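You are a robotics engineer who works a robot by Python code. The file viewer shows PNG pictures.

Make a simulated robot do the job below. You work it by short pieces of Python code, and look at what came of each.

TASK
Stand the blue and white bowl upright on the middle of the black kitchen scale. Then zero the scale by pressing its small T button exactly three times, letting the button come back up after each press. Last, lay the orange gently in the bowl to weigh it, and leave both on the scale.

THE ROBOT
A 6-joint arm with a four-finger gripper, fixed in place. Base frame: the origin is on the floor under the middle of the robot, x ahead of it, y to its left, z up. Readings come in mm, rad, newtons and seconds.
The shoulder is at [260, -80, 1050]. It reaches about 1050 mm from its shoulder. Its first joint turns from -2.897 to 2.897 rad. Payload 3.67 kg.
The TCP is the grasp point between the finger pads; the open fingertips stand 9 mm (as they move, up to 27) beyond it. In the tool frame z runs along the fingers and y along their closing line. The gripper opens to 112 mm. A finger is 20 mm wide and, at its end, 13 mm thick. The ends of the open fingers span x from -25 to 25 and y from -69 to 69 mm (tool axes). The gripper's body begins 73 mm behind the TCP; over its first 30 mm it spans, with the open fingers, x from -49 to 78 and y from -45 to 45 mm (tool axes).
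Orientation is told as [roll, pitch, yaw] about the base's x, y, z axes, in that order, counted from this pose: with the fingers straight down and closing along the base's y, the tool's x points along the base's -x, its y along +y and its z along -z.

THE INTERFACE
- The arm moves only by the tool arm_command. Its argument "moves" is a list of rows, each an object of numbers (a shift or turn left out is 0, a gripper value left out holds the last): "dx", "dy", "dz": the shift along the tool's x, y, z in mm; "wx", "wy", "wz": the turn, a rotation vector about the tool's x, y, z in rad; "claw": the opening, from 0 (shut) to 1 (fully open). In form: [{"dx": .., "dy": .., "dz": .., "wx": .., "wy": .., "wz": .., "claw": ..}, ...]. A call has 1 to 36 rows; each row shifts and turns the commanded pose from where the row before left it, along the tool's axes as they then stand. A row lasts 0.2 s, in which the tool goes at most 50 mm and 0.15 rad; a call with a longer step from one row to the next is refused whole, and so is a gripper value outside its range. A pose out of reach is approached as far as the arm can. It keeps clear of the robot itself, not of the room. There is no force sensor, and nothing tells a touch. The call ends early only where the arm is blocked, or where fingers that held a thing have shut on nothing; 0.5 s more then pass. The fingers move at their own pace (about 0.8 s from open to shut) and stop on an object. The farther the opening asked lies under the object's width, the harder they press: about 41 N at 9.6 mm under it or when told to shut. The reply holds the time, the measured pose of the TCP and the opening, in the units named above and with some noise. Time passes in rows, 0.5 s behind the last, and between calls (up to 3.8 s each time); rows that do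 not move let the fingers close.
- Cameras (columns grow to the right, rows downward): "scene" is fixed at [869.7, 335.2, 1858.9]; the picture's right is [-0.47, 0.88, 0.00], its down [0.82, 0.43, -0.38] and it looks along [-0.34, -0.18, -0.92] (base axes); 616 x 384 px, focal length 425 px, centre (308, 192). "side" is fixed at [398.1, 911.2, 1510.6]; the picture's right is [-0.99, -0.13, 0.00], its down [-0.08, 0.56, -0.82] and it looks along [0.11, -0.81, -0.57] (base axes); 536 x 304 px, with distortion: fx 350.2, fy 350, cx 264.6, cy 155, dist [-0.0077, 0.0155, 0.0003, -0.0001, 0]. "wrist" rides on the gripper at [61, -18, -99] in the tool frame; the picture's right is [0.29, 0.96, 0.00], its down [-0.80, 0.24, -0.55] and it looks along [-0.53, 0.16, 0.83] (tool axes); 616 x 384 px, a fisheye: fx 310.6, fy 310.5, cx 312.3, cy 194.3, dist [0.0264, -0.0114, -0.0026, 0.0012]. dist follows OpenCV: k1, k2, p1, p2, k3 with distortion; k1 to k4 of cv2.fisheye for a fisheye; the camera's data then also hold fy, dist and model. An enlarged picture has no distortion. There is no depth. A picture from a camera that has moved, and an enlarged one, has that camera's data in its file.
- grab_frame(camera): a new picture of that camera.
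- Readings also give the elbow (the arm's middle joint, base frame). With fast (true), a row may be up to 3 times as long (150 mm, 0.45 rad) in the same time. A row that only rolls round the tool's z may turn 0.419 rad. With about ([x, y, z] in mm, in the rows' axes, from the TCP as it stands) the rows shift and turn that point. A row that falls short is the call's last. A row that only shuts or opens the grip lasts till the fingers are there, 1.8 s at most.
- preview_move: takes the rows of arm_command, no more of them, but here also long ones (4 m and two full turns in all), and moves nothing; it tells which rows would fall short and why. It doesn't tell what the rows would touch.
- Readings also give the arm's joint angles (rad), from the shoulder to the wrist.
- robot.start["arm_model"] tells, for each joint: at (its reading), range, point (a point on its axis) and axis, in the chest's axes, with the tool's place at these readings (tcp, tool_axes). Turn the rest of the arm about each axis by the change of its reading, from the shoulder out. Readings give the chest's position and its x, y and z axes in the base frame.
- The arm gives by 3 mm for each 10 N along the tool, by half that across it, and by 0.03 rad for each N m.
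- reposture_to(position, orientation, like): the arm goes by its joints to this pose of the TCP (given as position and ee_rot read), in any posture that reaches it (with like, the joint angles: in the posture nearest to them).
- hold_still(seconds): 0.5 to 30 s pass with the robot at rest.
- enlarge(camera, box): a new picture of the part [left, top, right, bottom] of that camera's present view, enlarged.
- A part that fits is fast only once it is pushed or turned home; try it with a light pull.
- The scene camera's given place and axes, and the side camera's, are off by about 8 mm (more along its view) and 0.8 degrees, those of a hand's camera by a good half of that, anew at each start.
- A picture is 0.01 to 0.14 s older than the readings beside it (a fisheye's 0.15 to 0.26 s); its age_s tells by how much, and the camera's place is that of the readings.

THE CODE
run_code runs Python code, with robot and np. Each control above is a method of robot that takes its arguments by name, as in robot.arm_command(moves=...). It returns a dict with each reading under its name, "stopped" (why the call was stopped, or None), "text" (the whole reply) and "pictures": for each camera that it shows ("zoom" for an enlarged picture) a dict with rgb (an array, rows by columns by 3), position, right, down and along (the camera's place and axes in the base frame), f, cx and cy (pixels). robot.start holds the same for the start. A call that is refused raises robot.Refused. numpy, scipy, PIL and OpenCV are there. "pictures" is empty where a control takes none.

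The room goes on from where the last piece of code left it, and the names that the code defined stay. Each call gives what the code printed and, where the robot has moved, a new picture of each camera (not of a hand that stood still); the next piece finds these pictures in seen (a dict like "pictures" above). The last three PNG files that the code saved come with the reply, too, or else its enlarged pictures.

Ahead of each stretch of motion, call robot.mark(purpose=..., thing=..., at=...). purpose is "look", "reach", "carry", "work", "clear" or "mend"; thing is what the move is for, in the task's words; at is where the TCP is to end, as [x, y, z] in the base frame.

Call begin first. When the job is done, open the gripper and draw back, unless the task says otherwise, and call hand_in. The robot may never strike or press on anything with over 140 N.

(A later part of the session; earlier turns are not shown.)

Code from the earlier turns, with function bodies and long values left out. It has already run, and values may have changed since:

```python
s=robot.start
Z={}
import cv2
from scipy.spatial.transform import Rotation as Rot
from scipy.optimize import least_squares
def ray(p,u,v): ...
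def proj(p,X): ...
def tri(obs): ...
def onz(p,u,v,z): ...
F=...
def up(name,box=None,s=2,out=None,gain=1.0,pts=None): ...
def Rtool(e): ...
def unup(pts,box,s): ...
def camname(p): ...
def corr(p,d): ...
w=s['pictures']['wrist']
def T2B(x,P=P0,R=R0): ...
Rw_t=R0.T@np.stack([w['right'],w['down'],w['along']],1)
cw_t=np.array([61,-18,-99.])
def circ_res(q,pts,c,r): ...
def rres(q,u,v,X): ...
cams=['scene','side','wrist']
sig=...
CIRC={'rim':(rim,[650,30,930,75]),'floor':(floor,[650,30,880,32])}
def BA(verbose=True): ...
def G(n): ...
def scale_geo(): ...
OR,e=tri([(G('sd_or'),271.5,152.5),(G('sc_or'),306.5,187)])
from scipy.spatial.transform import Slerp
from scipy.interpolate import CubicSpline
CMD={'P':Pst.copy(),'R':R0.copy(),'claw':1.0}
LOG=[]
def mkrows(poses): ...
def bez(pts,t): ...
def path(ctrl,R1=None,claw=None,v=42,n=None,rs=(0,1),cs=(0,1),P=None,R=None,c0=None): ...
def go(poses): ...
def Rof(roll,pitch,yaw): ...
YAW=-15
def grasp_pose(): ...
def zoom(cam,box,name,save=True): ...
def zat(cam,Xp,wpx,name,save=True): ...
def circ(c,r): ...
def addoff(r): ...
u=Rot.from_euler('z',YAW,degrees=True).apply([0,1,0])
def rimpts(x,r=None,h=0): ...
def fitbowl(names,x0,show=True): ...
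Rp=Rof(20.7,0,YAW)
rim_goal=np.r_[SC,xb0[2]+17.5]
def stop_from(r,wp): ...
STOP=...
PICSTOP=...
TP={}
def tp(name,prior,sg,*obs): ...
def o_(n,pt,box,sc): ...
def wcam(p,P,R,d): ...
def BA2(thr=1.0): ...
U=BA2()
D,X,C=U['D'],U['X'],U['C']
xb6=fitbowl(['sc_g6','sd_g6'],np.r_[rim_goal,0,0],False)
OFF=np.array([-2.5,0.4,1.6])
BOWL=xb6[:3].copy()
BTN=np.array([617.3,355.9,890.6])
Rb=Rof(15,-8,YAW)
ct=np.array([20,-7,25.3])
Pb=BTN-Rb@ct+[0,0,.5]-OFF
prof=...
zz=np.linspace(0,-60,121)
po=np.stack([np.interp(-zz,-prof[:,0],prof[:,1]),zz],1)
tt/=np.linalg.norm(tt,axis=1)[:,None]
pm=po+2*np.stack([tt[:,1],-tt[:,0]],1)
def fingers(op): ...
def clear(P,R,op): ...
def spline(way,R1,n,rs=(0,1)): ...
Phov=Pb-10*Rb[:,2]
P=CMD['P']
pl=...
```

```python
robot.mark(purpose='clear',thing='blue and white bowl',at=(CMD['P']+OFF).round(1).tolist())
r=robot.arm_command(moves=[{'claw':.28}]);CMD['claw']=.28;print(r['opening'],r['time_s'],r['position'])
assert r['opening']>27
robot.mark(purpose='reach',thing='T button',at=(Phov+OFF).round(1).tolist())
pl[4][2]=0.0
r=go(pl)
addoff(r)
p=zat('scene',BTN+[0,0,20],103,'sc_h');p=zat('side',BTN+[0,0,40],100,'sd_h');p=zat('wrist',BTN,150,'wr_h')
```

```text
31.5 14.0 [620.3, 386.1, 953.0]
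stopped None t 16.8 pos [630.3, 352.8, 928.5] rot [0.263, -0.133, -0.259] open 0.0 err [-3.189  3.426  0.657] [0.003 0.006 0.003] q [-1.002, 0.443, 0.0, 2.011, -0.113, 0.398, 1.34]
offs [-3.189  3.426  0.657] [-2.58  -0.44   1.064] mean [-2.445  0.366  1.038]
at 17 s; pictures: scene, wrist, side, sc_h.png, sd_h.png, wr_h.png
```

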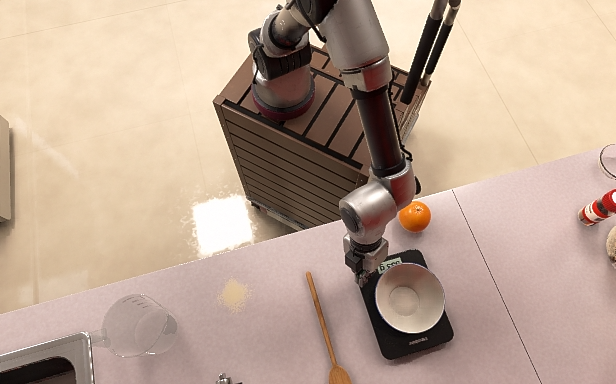

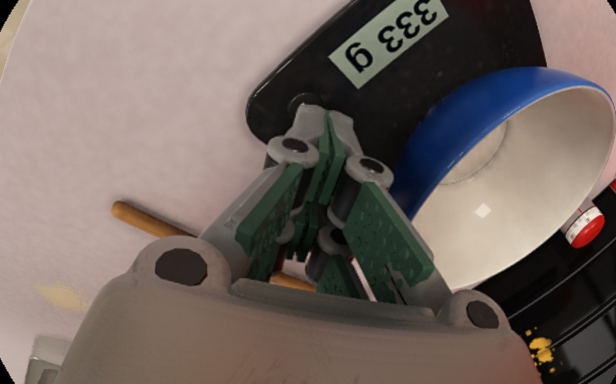

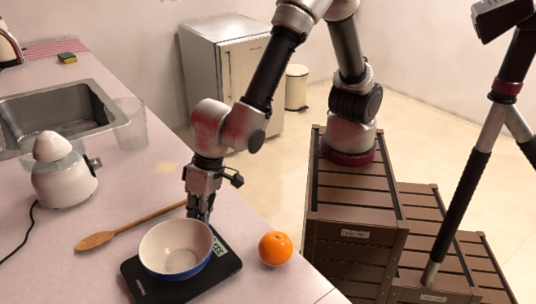

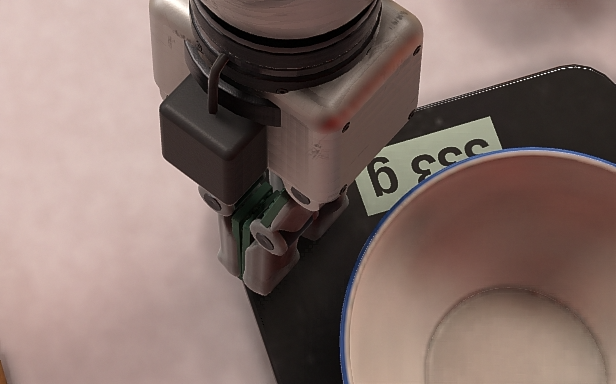

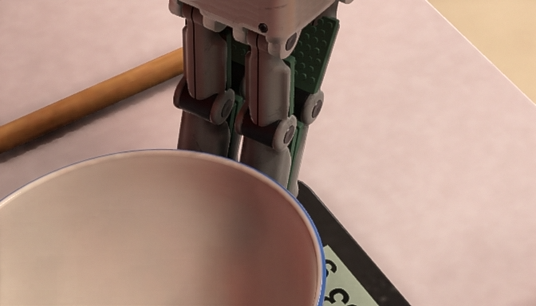

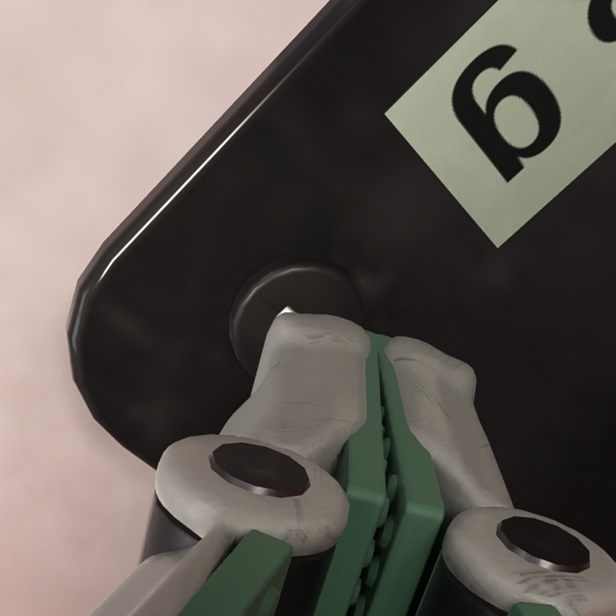

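```python
p=zoom('wrist',[240,0,460,200],'wr_h2',False)
pts=proj(G('wr_h2'),np.array([X[k] for k in('Tfoot','d1','d2','d3','d4')]));print(pts)
up('wr_h2',None,2,'a.png',1.6,np.vstack([pts,proj(G('wr_h2'),circ(BTN,8.5))]))
up('wr_h',[200,220,500,420],4,'b.png',2,proj(G('wr_h'),circ(BTN,8.5)))
p=zat('scene',BOWL,150,'sc_g7',False);p=zat('side',BOWL,130,'sd_g7',False)
xb7=fitbowl(['sc_g7','sd_g7'],xb6,False)
```

```text
[[173.059 369.9  ]
 [238.249 244.767]
 [310.117 330.079]
 [582.049  87.434]
 [533.497 -47.522]]
['sc_g7', 'sd_g7'] [639.847 456.814 955.245] tilt deg [0.321 0.507] n [89, 59] med 0.12
at 17 s; pictures: a.png, b.png
```

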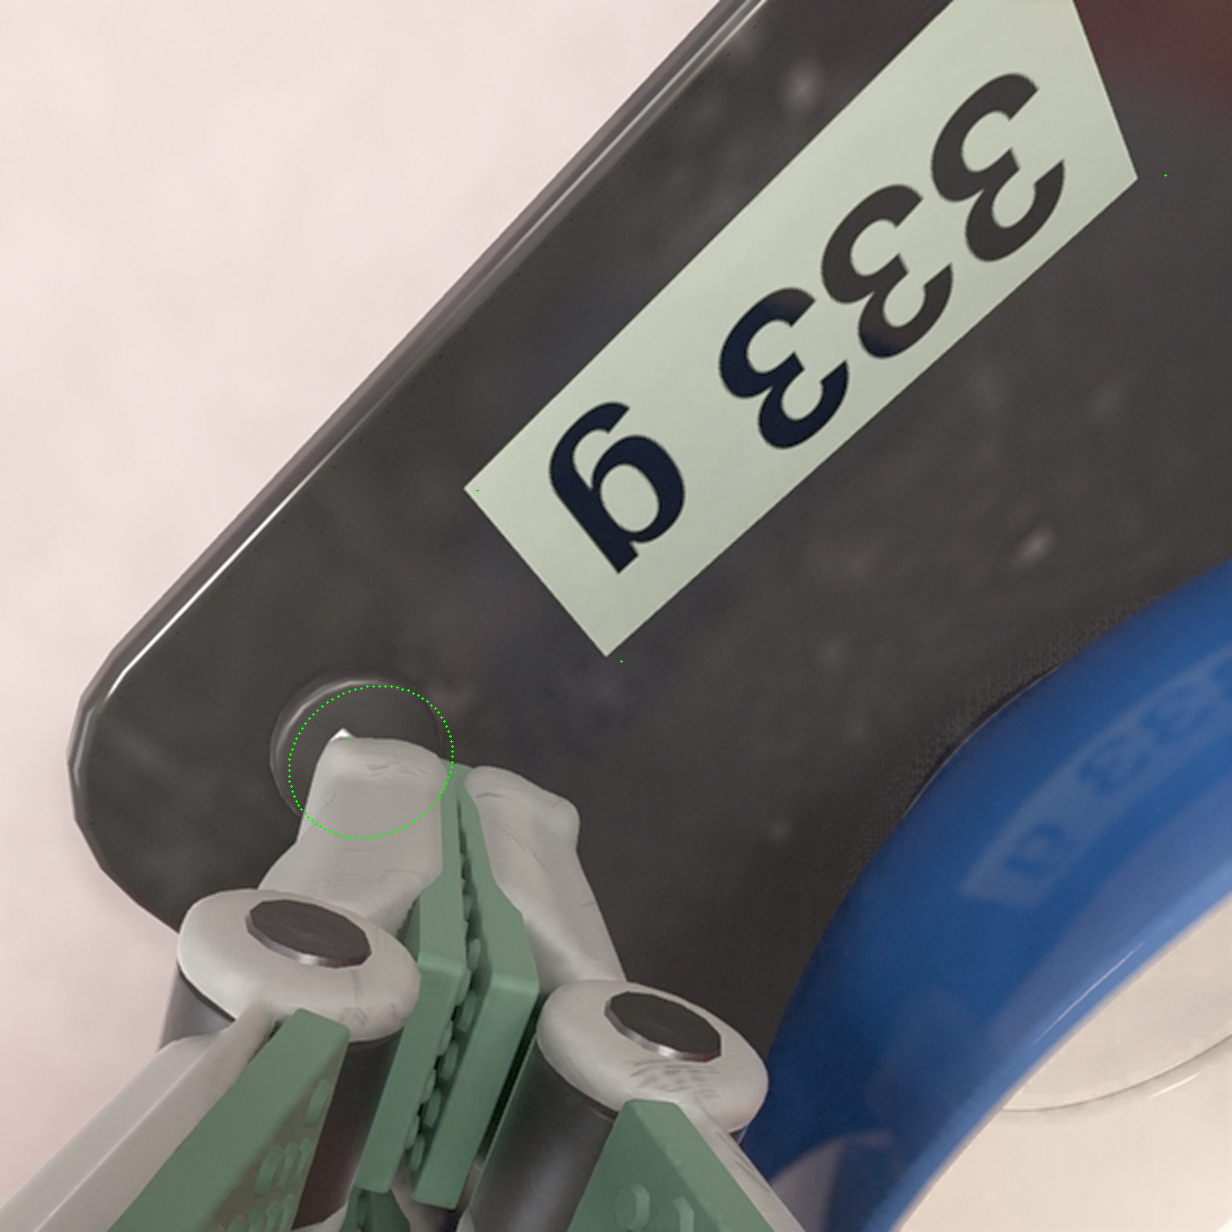

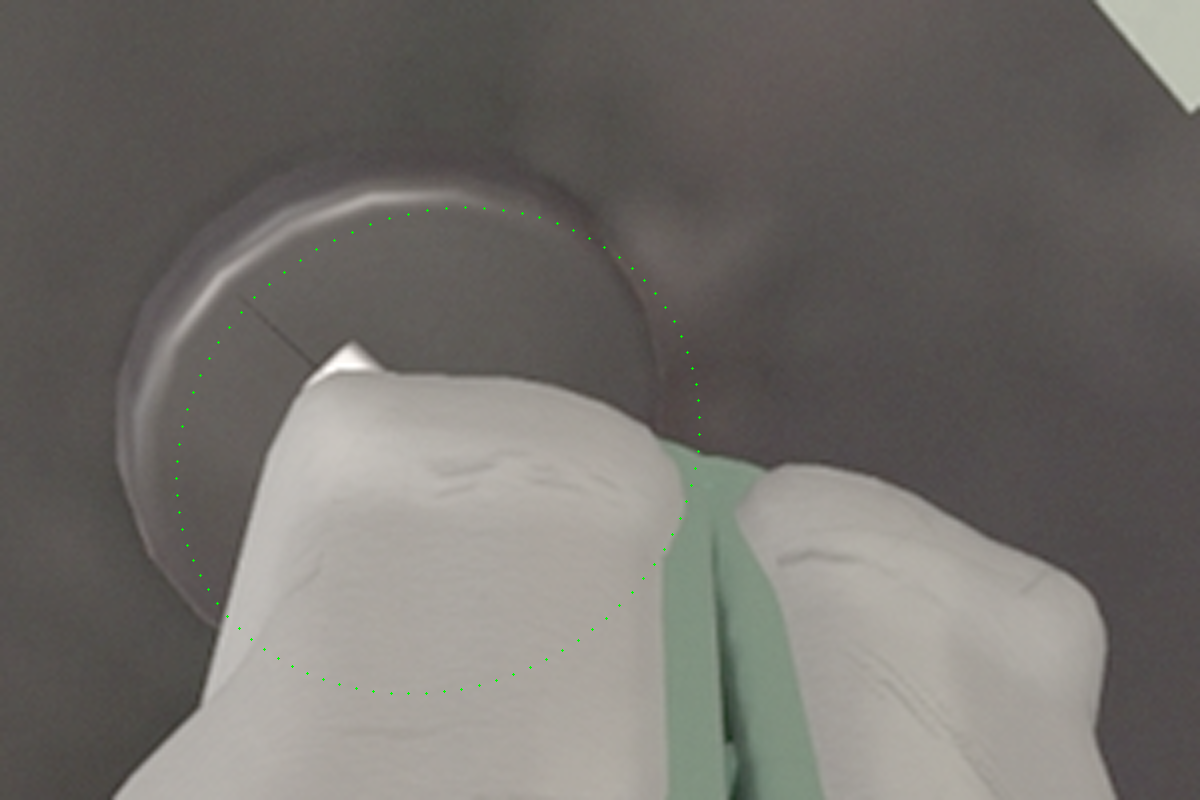

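```python
def pnp(n,obs,R):
    def f(P): 
        q=wcam(Z[n],P,R,D['wrist']);return np.concatenate([rres(q,u_,v_,X[k]) for k,(u_,v_) in obs.items()])
    rr=least_squares(f,CMD['P']+OFF);print('res',abs(rr.fun).max().round(2),'P',rr.x,'off',rr.x-CMD['P'],'btn in tool',R.T@(BTN-rr.x));return rr.x
Ps,Rs_=stop_from(r,Z['wr_h2'])
ob=dict(zip(('d1','d2','d3'),unup([(463,488),(606,657),(1138,179)],[0,0],2)))
Pt=pnp('wr_h2',ob,Rs_);print(Ps-CMD['P'],Rs_.T@(BTN-Ps))
q=wcam(Z['wr_h'],np.zeros(3),np.eye(3),D['wrist'])
for pt in unup([(712,456),(660,437),(520,378),(400,372),(310,385)],[200,220],4):
    o,d=ray(q,*pt);print(o+d*(24.5-o[0])/d[0],o+d*(23.5-o[0])/d[0])
```

```text
res 0.03 P [629.9   350.139 931.235] off [-3.589  0.765  3.392] btn in tool [18.975 -7.765 37.721]
[-3.107  1.76   0.713] [18.825 -8.112 34.847]
[24.5    0.387 26.862] [23.5    0.863 30.294]
[24.5   -1.231 27.254] [23.5   -0.796 30.696]
[24.5   -5.588 29.1  ] [23.5   -5.264 32.589]
[24.5   -9.302 26.253] [23.5   -9.073 29.669]
[ 24.5   -11.932  22.562] [ 23.5   -11.77   25.884]
at 17 s; pictures: none, as the robot has not moved
```

```python
Ptouch=CMD['P']+Rb@np.array([-2,-1.3,11.3])
Pdown=Ptouch-[0,0,5.0];Pup=Ptouch+[0,0,8]
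robot.mark(purpose='work',thing='T button',at=(Pdown+OFF).round(1).tolist())
r=go([(Ptouch+[0,0,5],Rb,None),(Ptouch+[0,0,.5],Rb,None),(Ptouch-[0,0,3],Rb,None),(Pdown,Rb,None)])
addoff(r)
p=zoom('wrist',[240,0,460,200],'wr_p1',False)
up('wr_p1',None,2,'a.png',1.6)
p=zoom('wrist',[262,62,366,166],'wr_p1b',False);up('wr_p1b',None,2,'b.png',2)
```

```text
stopped None t 17.9 pos [633.9, 352.5, 916.5] rot [0.263, -0.133, -0.259] open 0.0 err [-3.446  2.432  4.521] [0.003 0.006 0.003] q [-0.995, 0.468, 0.0, 2.005, -0.113, 0.377, 1.335]
offs [-3.446  2.432  4.521] [-2.537  0.365  5.428] mean [-2.514  0.495  1.53 ]
at 18 s; pictures: scene, wrist, side, a.png, b.png
```

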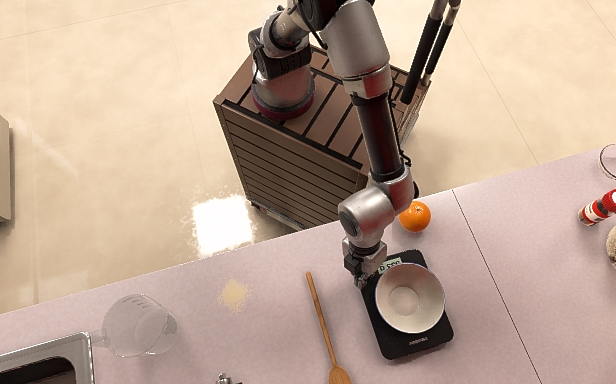

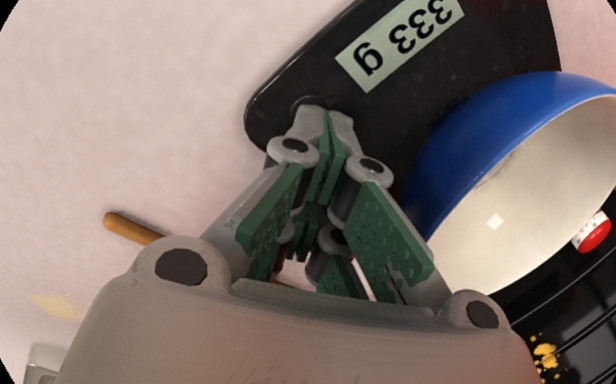

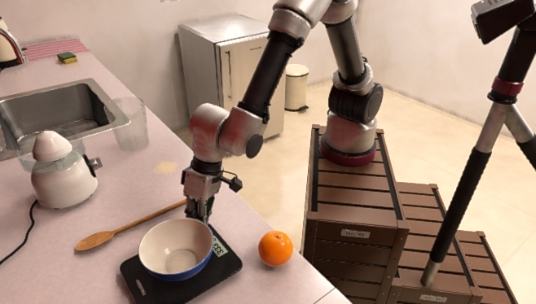

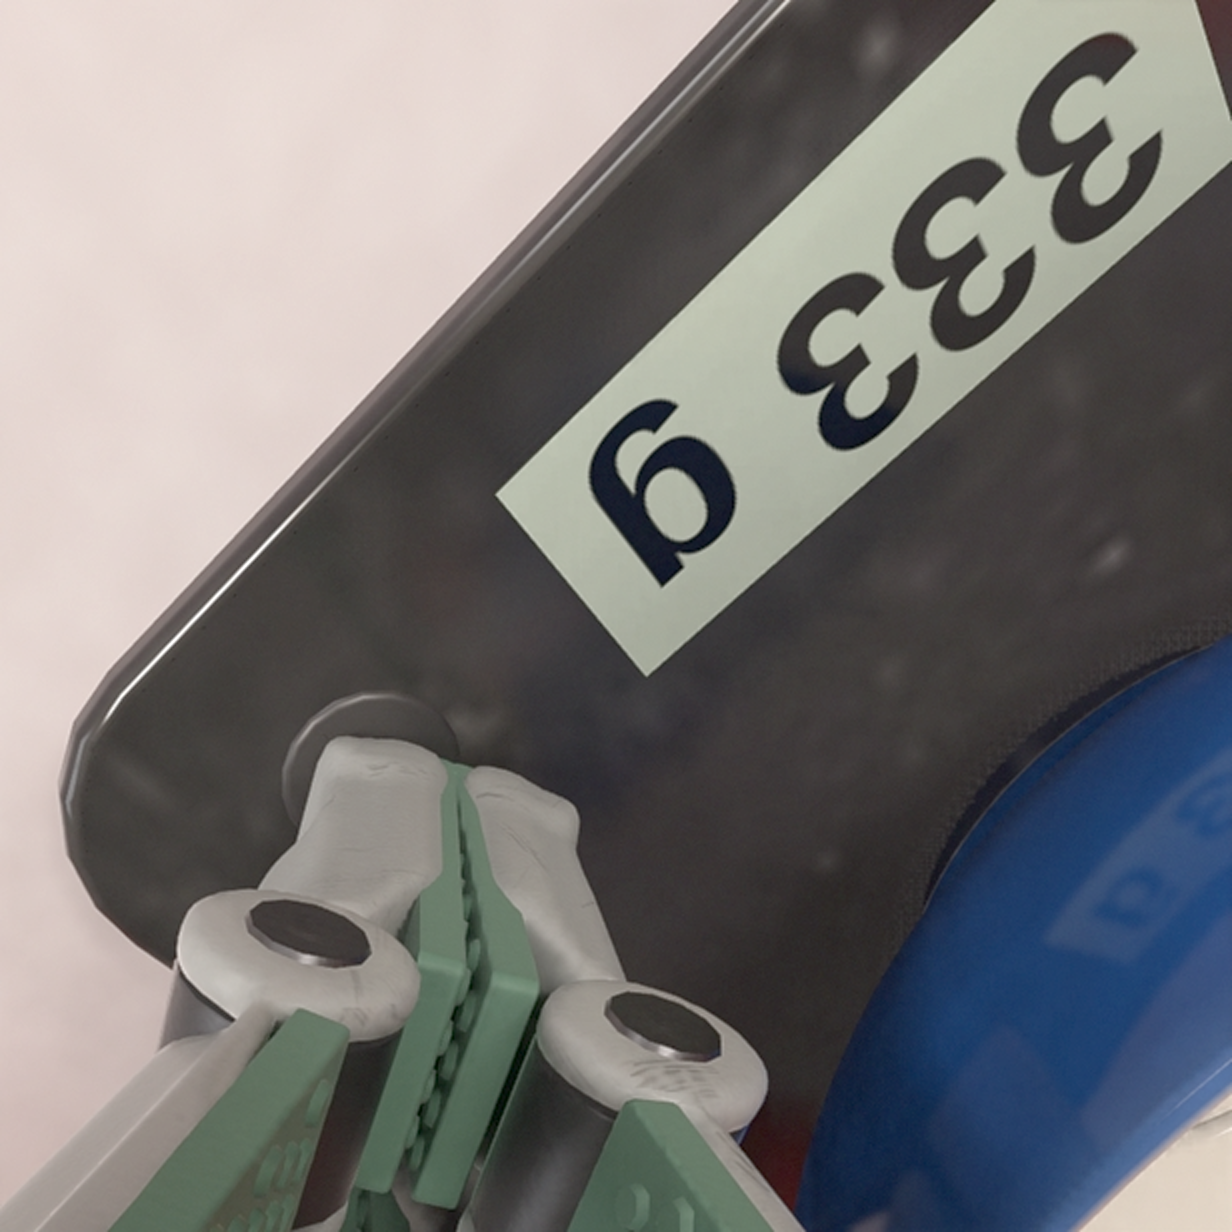

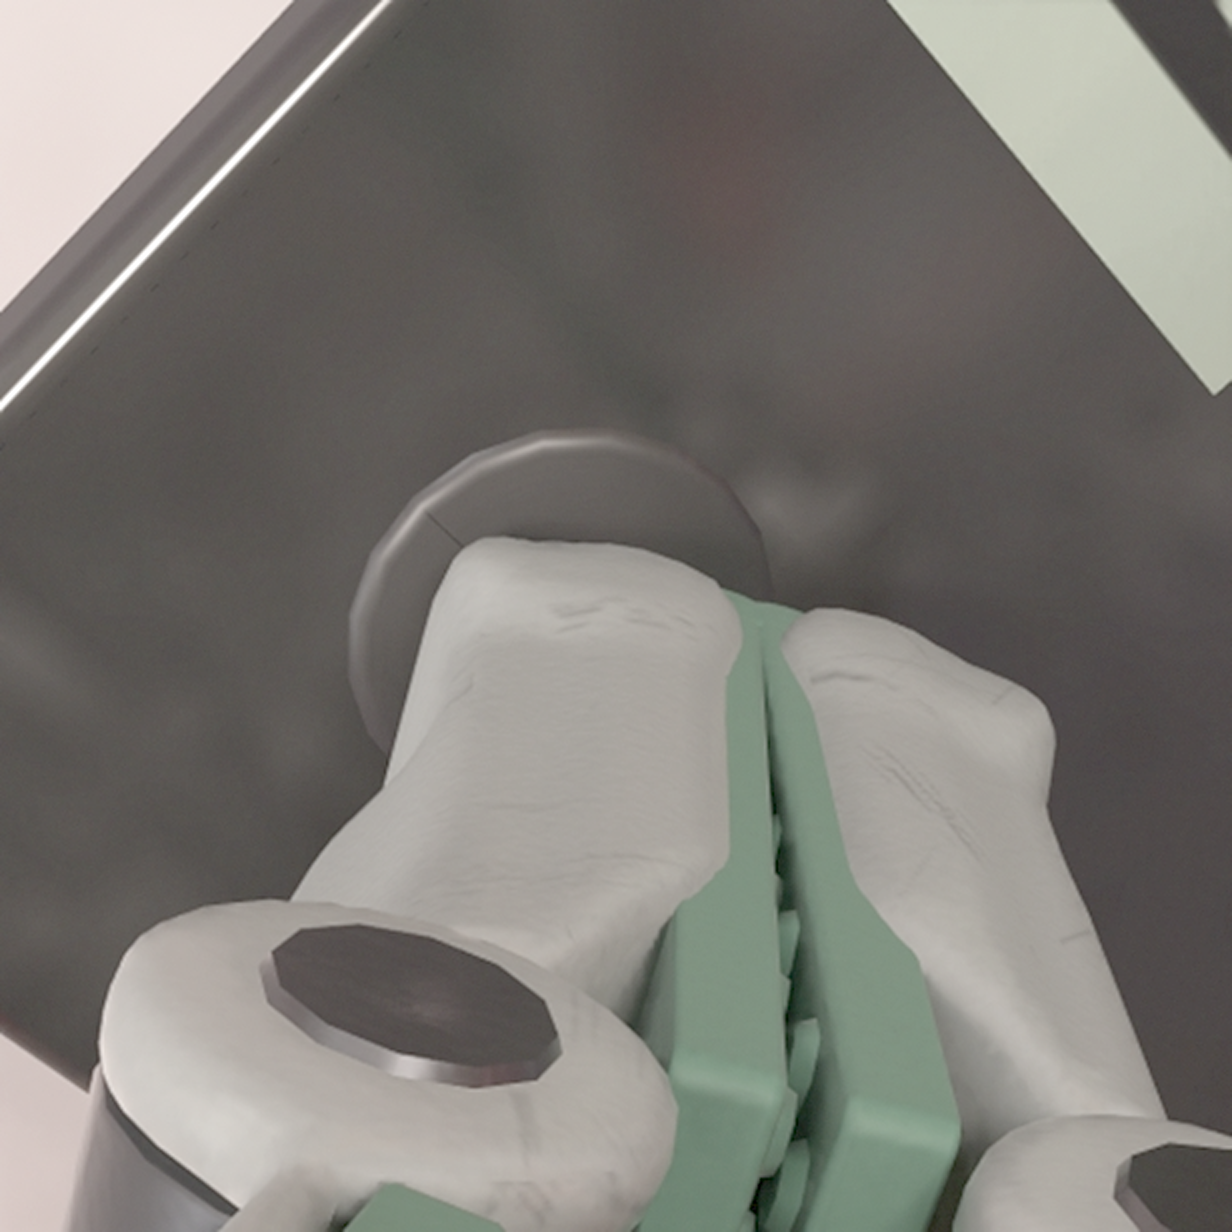

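```python
Pup=Ptouch+[0,0,9]
robot.mark(purpose='work',thing='T button',at=(Pup+OFF).round(1).tolist())
r=go([(Ptouch+[0,0,2],Rb,None),(Pup,Rb,None)])
p=zoom('wrist',[240,0,460,200],'wr_u1',False)
up('wr_u1',None,2,'a.png',1.6)
```

```text
stopped None t 18.7 pos [634.9, 351.2, 926.8] rot [0.26, -0.138, -0.257] open 0.0 err [-2.446  1.132  0.821] [-0.001  0.002  0.005] q [-0.998, 0.45, 0.0, 2.004, -0.124, 0.4, 1.344]
at 19 s; pictures: scene, wrist, side, a.png
```

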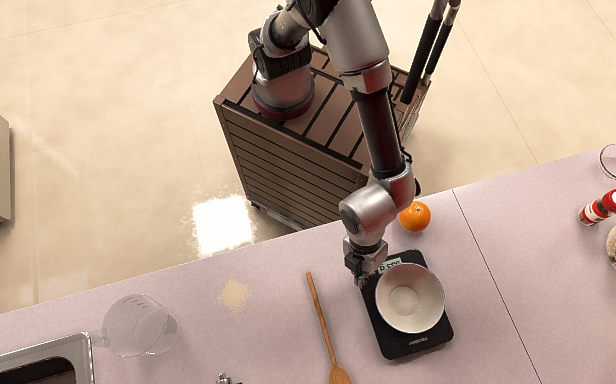

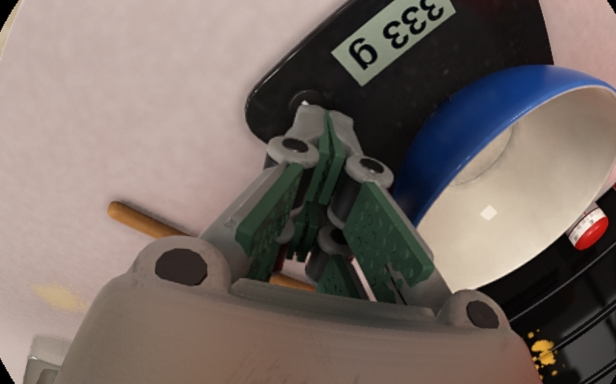

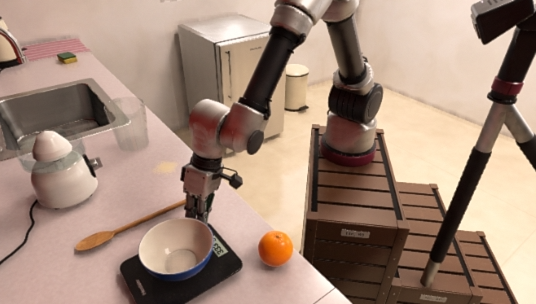

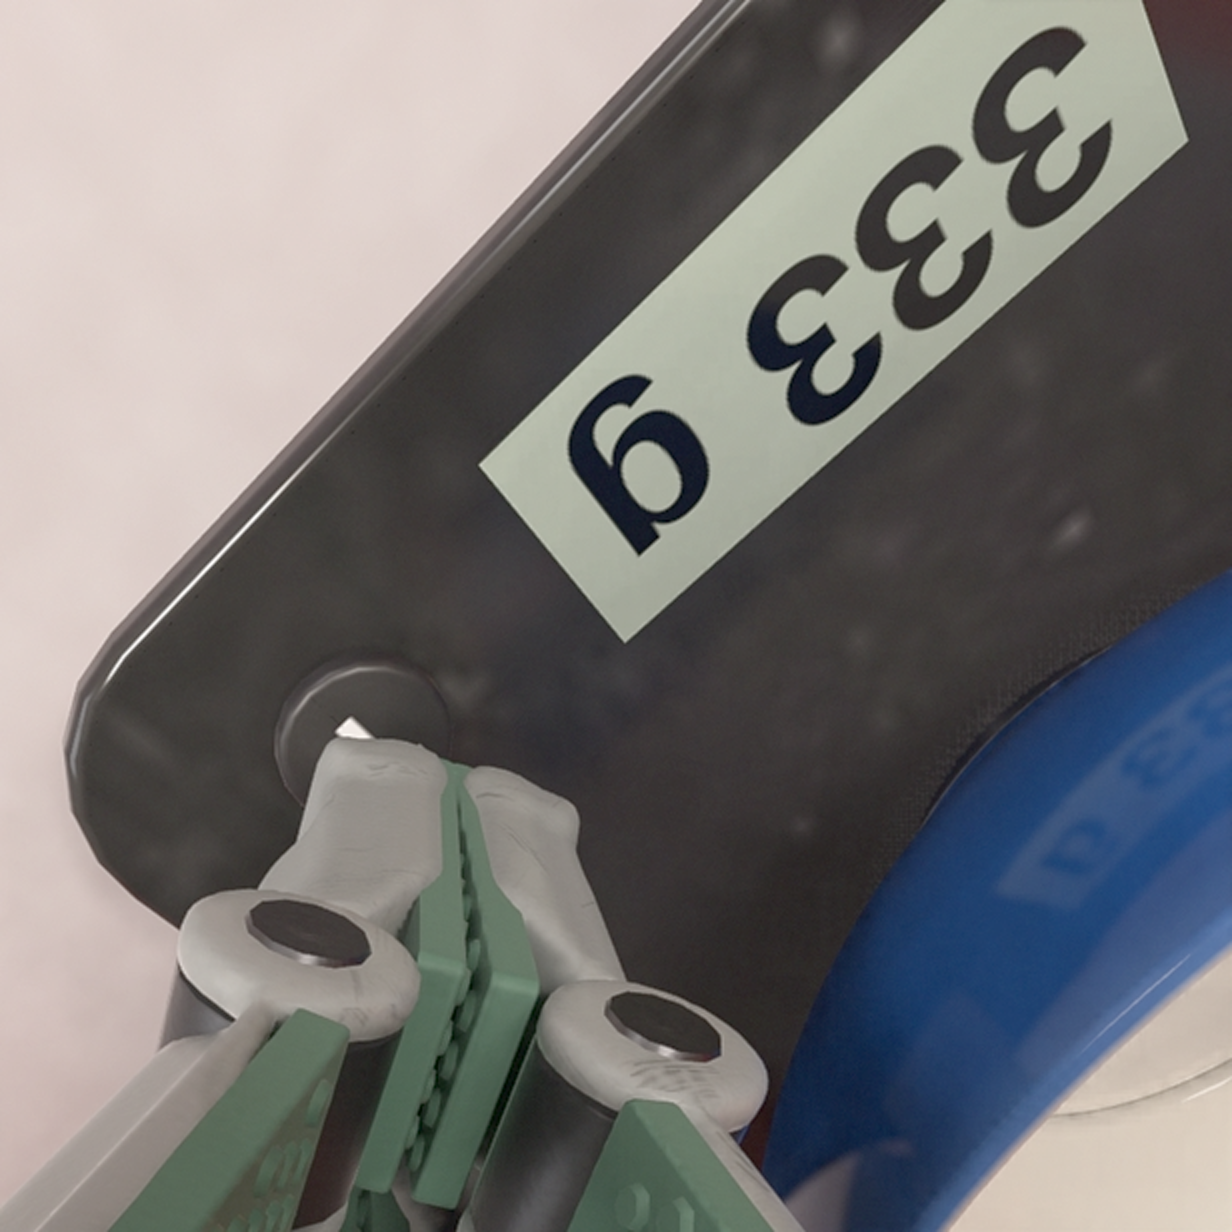

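```python
r=robot.hold_still(seconds=1.0)
p=zoom('wrist',[240,0,460,200],'wr_u1c',False)
up('wr_u1c',None,1,'a.png',1.6)
Rr=Rtool([0.262,-0.135,-0.259])
P1=pnp('wr_p1',dict(zip(('d1','d2'),unup([(495,494),(647,678)],[0,0],2))),Rr)
P2=pnp('wr_u1',dict(zip(('d1','d2','d3'),unup([(478,465),(625,643),(1188,141)],[0,0],2))),Rr)
for n,Pq,o in(('wr_p1',P1,'b.png'),('wr_u1',P2,'c.png')):
    q=wcam(Z[n],Pq,Rr,D['wrist'])
    up(n,[120,310,260,430],8,o,2,np.vstack([proj(q,circ(BTN,8.5)),proj(q,circ(BTN-[0,0,3],8.5))]))
```

```text
res 0.04 P [634.085 351.297 917.961] off [-3.261  1.229 -8.018] btn in tool [20.929 -6.27  23.964]
res 0.07 P [633.508 350.416 926.528] off [-3.838  0.348  0.548] btn in tool [21.752 -7.515 32.464]
at 20 s; pictures: scene, wrist, side, a.png, b.png, c.png
```

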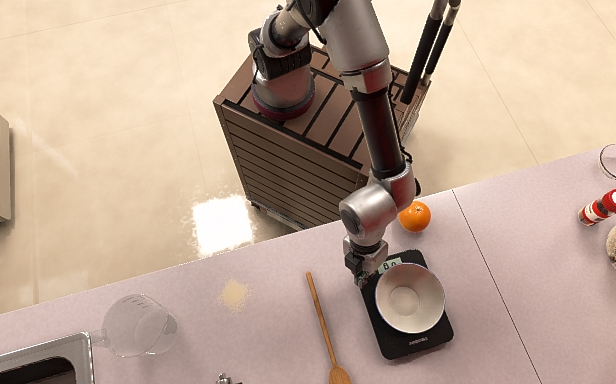

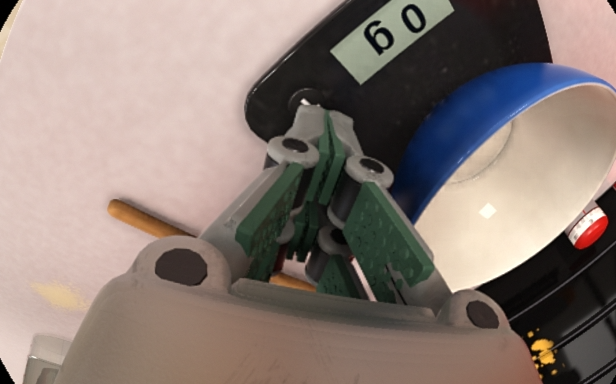

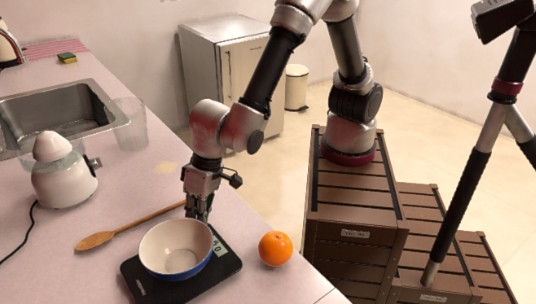

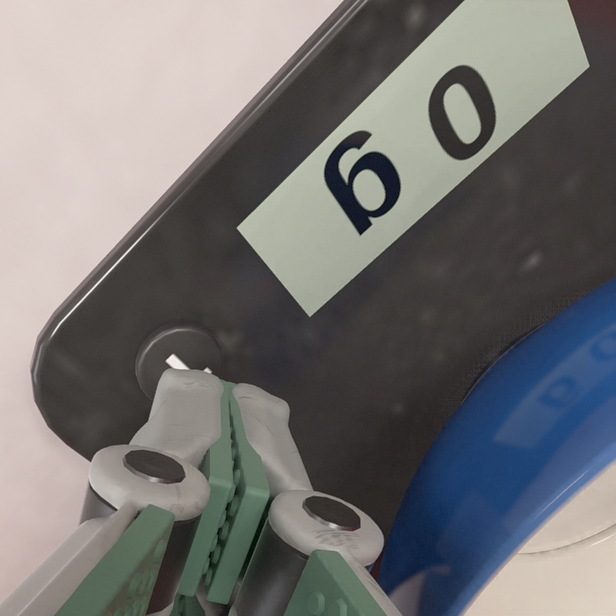

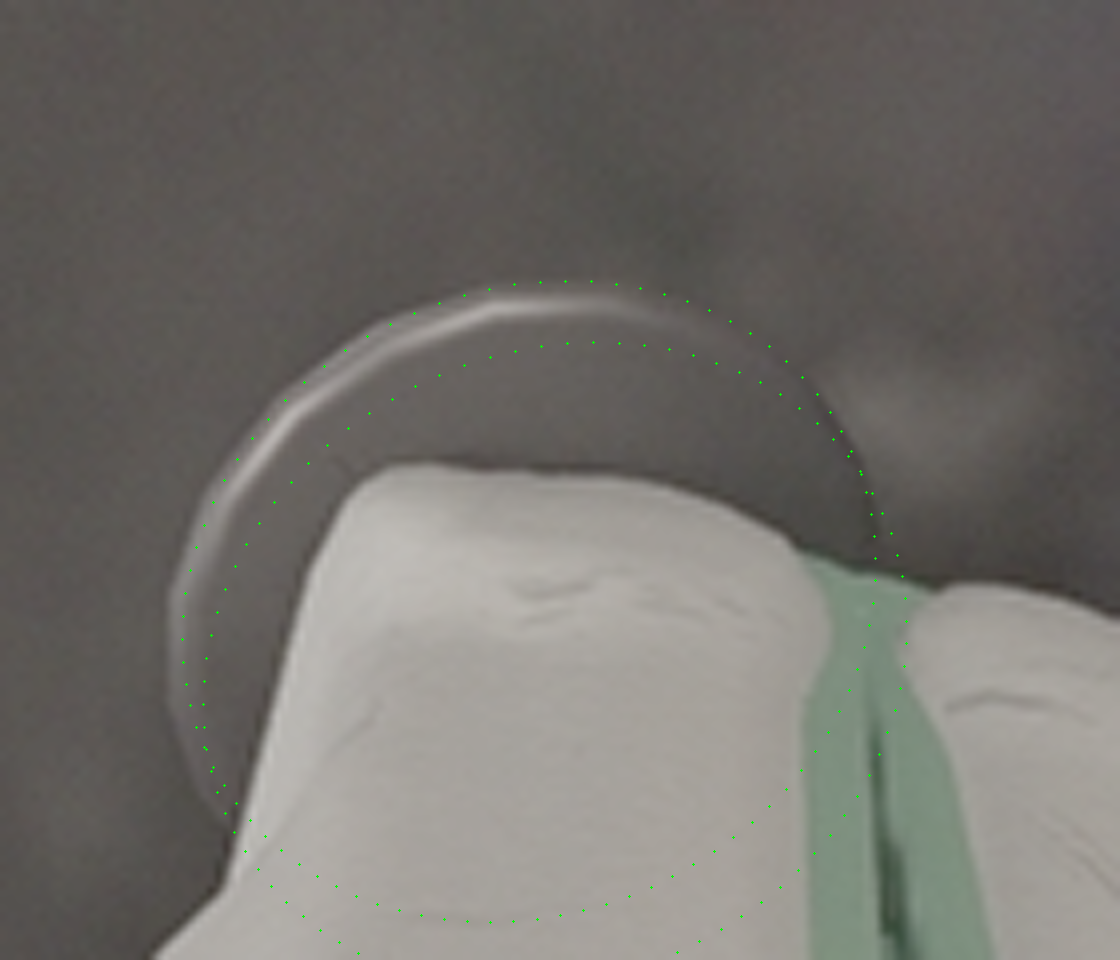

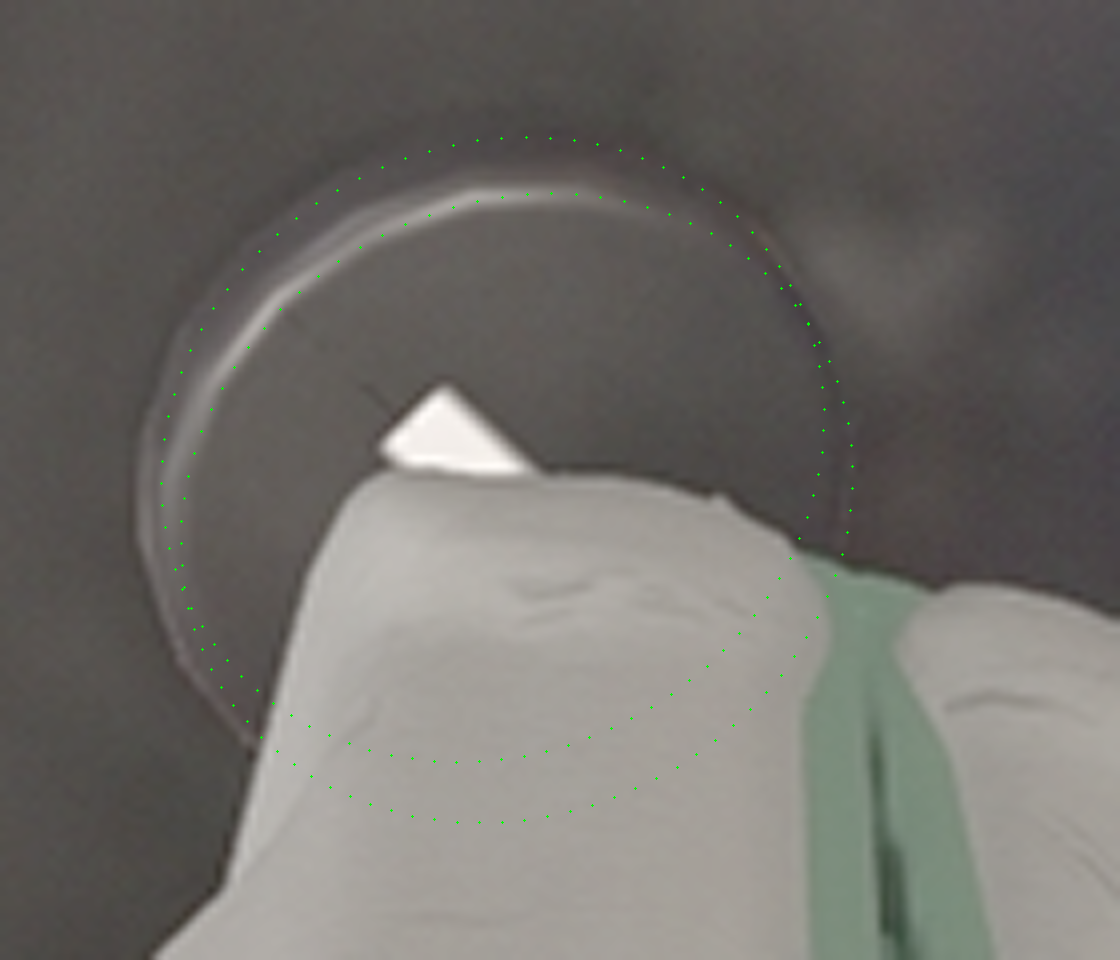

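```python
def press(k):
    robot.mark(purpose='work',thing='T button',at=(Pdown+OFF).round(1).tolist())
    r=go([(Ptouch+[0,0,5],Rb,None),(Ptouch+[0,0,.5],Rb,None),(Ptouch-[0,0,3],Rb,None),(Pdown,Rb,None)])
    zoom('wrist',[262,62,366,166],'wr_p%d'%k,False);up('wr_p%d'%k,None,1,'a.png',2)
    robot.mark(purpose='work',thing='T button',at=(Pup+OFF).round(1).tolist())
    r=go([(Ptouch+[0,0,2],Rb,None),(Pup,Rb,None)])
    zoom('wrist',[262,62,366,166],'wr_u%d'%k,False);up('wr_u%d'%k,None,1,'b.png',2)
    return r
r=press(2)
```

```text
stopped None t 20.6 pos [635.4, 351.9, 917.1] rot [0.262, -0.138, -0.257] open 0.0 err [-1.946  1.832  5.121] [0.001 0.002 0.005] q [-0.997, 0.466, 0.0, 2.011, -0.127, 0.374, 1.347]
stopped None t 21.4 pos [633.2, 350.2, 927.4] rot [0.26, -0.138, -0.257] open 0.0 err [-4.146  0.132  1.421] [-0.001  0.002  0.005] q [-0.997, 0.447, 0.0, 2.005, -0.122, 0.401, 1.342]
at 21 s; pictures: scene, wrist, side, a.png, b.png
```

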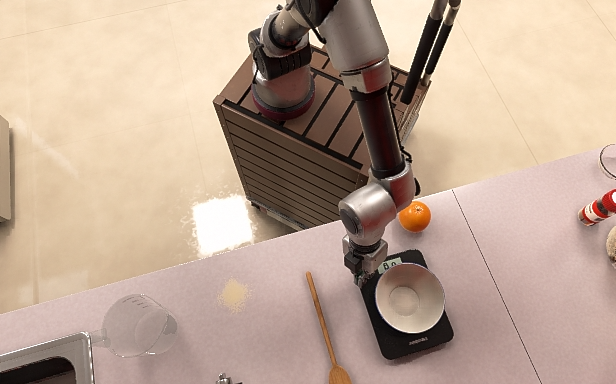

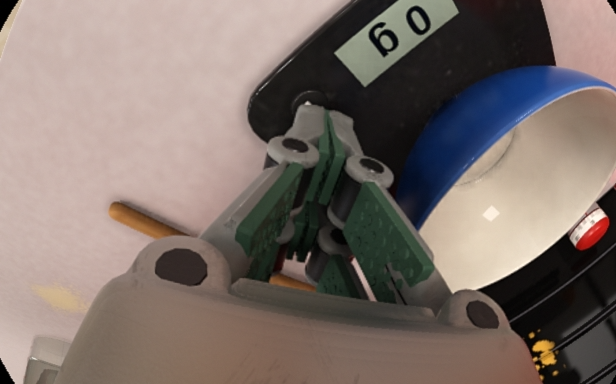

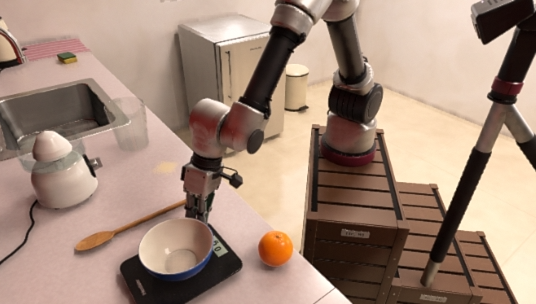

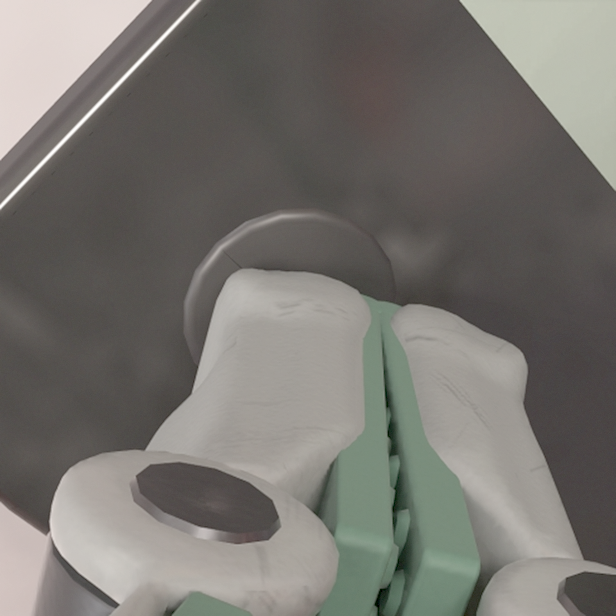

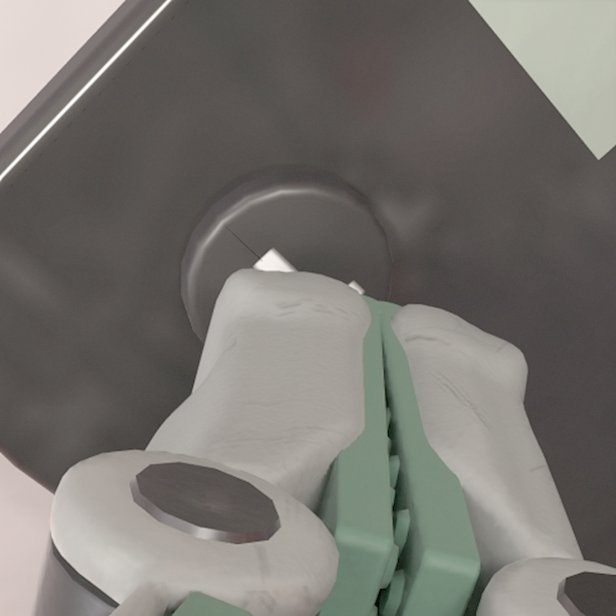

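```python
r=press(3)
```

```text
stopped None t 22.4 pos [635.0, 351.1, 918.6] rot [0.262, -0.136, -0.258] open 0.0 err [-2.346  1.032  6.621] [0.001 0.003 0.004] q [-0.997, 0.466, 0.0, 2.009, -0.124, 0.377, 1.344]
stopped None t 23.3 pos [634.1, 352.3, 926.7] rot [0.259, -0.136, -0.26] open 0.0 err [-3.246  2.232  0.721] [-0.002  0.004  0.001] q [-0.998, 0.447, 0.0, 2.004, -0.122, 0.403, 1.342]
at 23 s; pictures: scene, wrist, side, a.png, b.png
```

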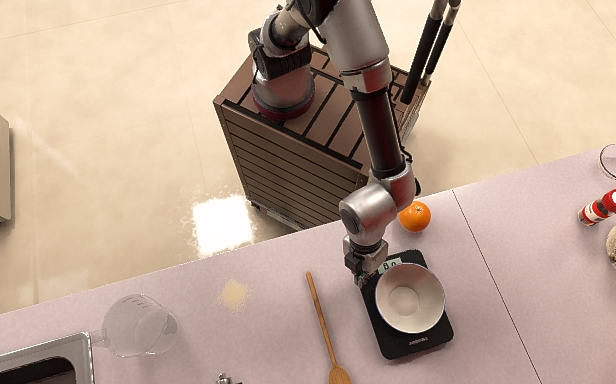

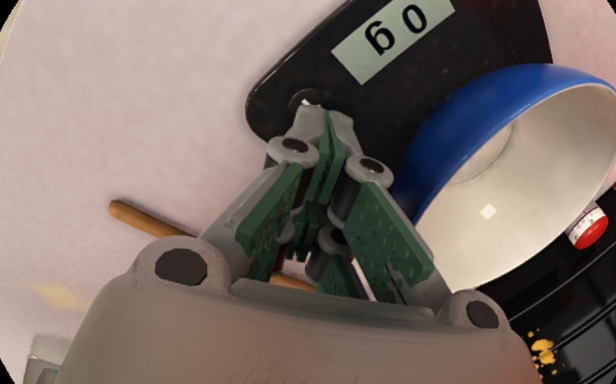

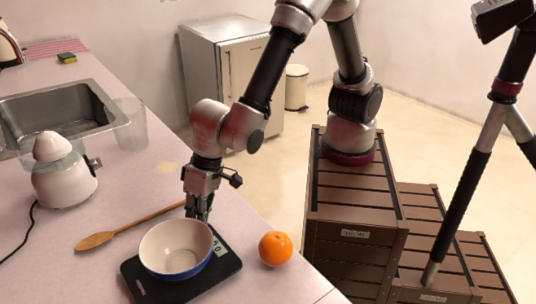

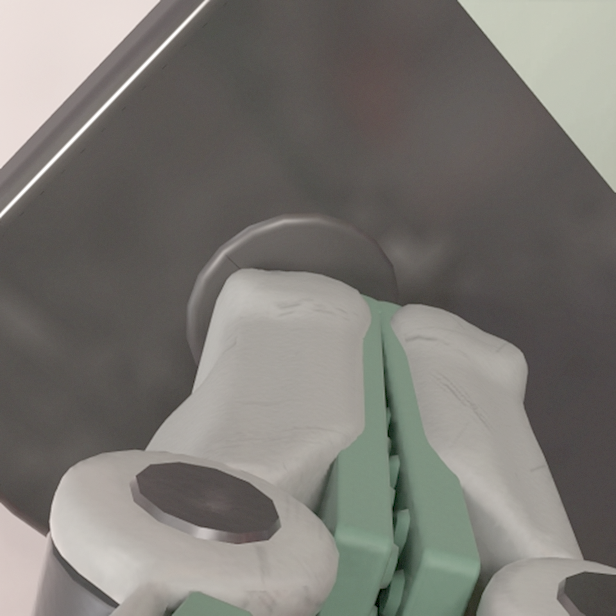

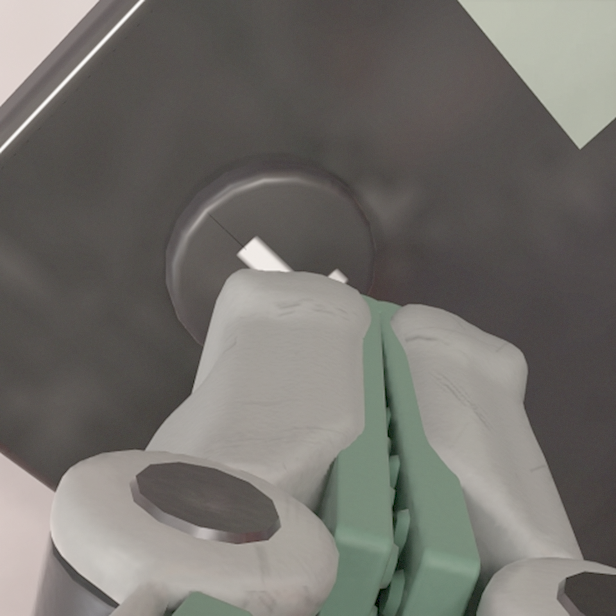

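```python
def orange_outline(n,smin=150):
    im=Z[n]['rgb'];hsv=cv2.cvtColor(im,cv2.COLOR_RGB2HSV)
    m=((hsv[...,1]>smin)&((hsv[...,0]<25))&(hsv[...,2]>55)).astype(np.uint8)
    m=cv2.morphologyEx(m,cv2.MORPH_OPEN,np.ones((5,5),np.uint8))
    cs,_=cv2.findContours(m,cv2.RETR_EXTERNAL,cv2.CHAIN_APPROX_NONE)
    c0=proj(G(n),OR)[0]
    c=max(cs,key=lambda c:cv2.contourArea(c)*(cv2.pointPolygonTest(c,(float(c0[0]),float(c0[1])),False)>0))
    return c[::8,0].astype(float)
def fit_orange(obs):
    rs=[ray(G(n),*pt) for n,pts in obs.items() for pt in pts];O=np.array([a for a,b in rs]);Dd=np.array([b for a,b in rs])
    def res(x):
        M=np.linalg.inv(np.array([[x[3],x[6],x[7]],[x[6],x[4],x[8]],[x[7],x[8],x[5]]]))
        o=(O-x[:3])@M;d=Dd@M;d/=np.linalg.norm(d,axis=1)[:,None]
        return np.r_[37*(np.linalg.norm(np.cross(o,d),axis=1)-1),x[6:]*1.0,(x[3]-x[4])*.5]
    rr=least_squares(res,np.r_[OR,37,37,36,0,0,0],loss='soft_l1');print(rr.x,np.median(abs(rr.fun)));return rr.x
obsO={n:orange_outline(n) for n in('sc_or','sd_or')}
xo=fit_orange(obsO)
for n,o in zip(obsO,'ab'): up(n,None,2,o+'.png',1,obsO[n])
zc=C['rim'][2]-(BOWL[2]+.4-X['d1'][2]+.1);print('counter',zc)
OFF=np.array([-2.8,0.9,1.2])
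for dz in(-10,-7,-4):
    for op in(75,80,84,88):
        tip=fingers(75)[:,2].max()
        zc_or=BOWL[2]-58.4+(xo[2]-zc)
        print(dz,op,round(tip,1),round(clear(np.r_[BOWL[:2],zc_or+dz+tip]-OFF,Rof(0,0,0),op),1))
```

```text
[444.369 396.269 904.122  37.375  36.926  38.368   0.059  -0.509   0.19 ] 0.2772029695903275
counter 870.6705803559406
-10 75 22.0 1.6
-10 80 22.0 0.5
-10 84 22.0 -0.5
-10 88 22.0 -1.5
-7 75 22.0 3.4
-7 80 22.0 2.0
-7 84 22.0 0.9
-7 88 22.0 -0.2
-4 75 22.0 4.9
-4 80 22.0 3.5
-4 84 22.0 2.4
-4 88 22.0 1.3
at 23 s; pictures: a.png, b.png
```

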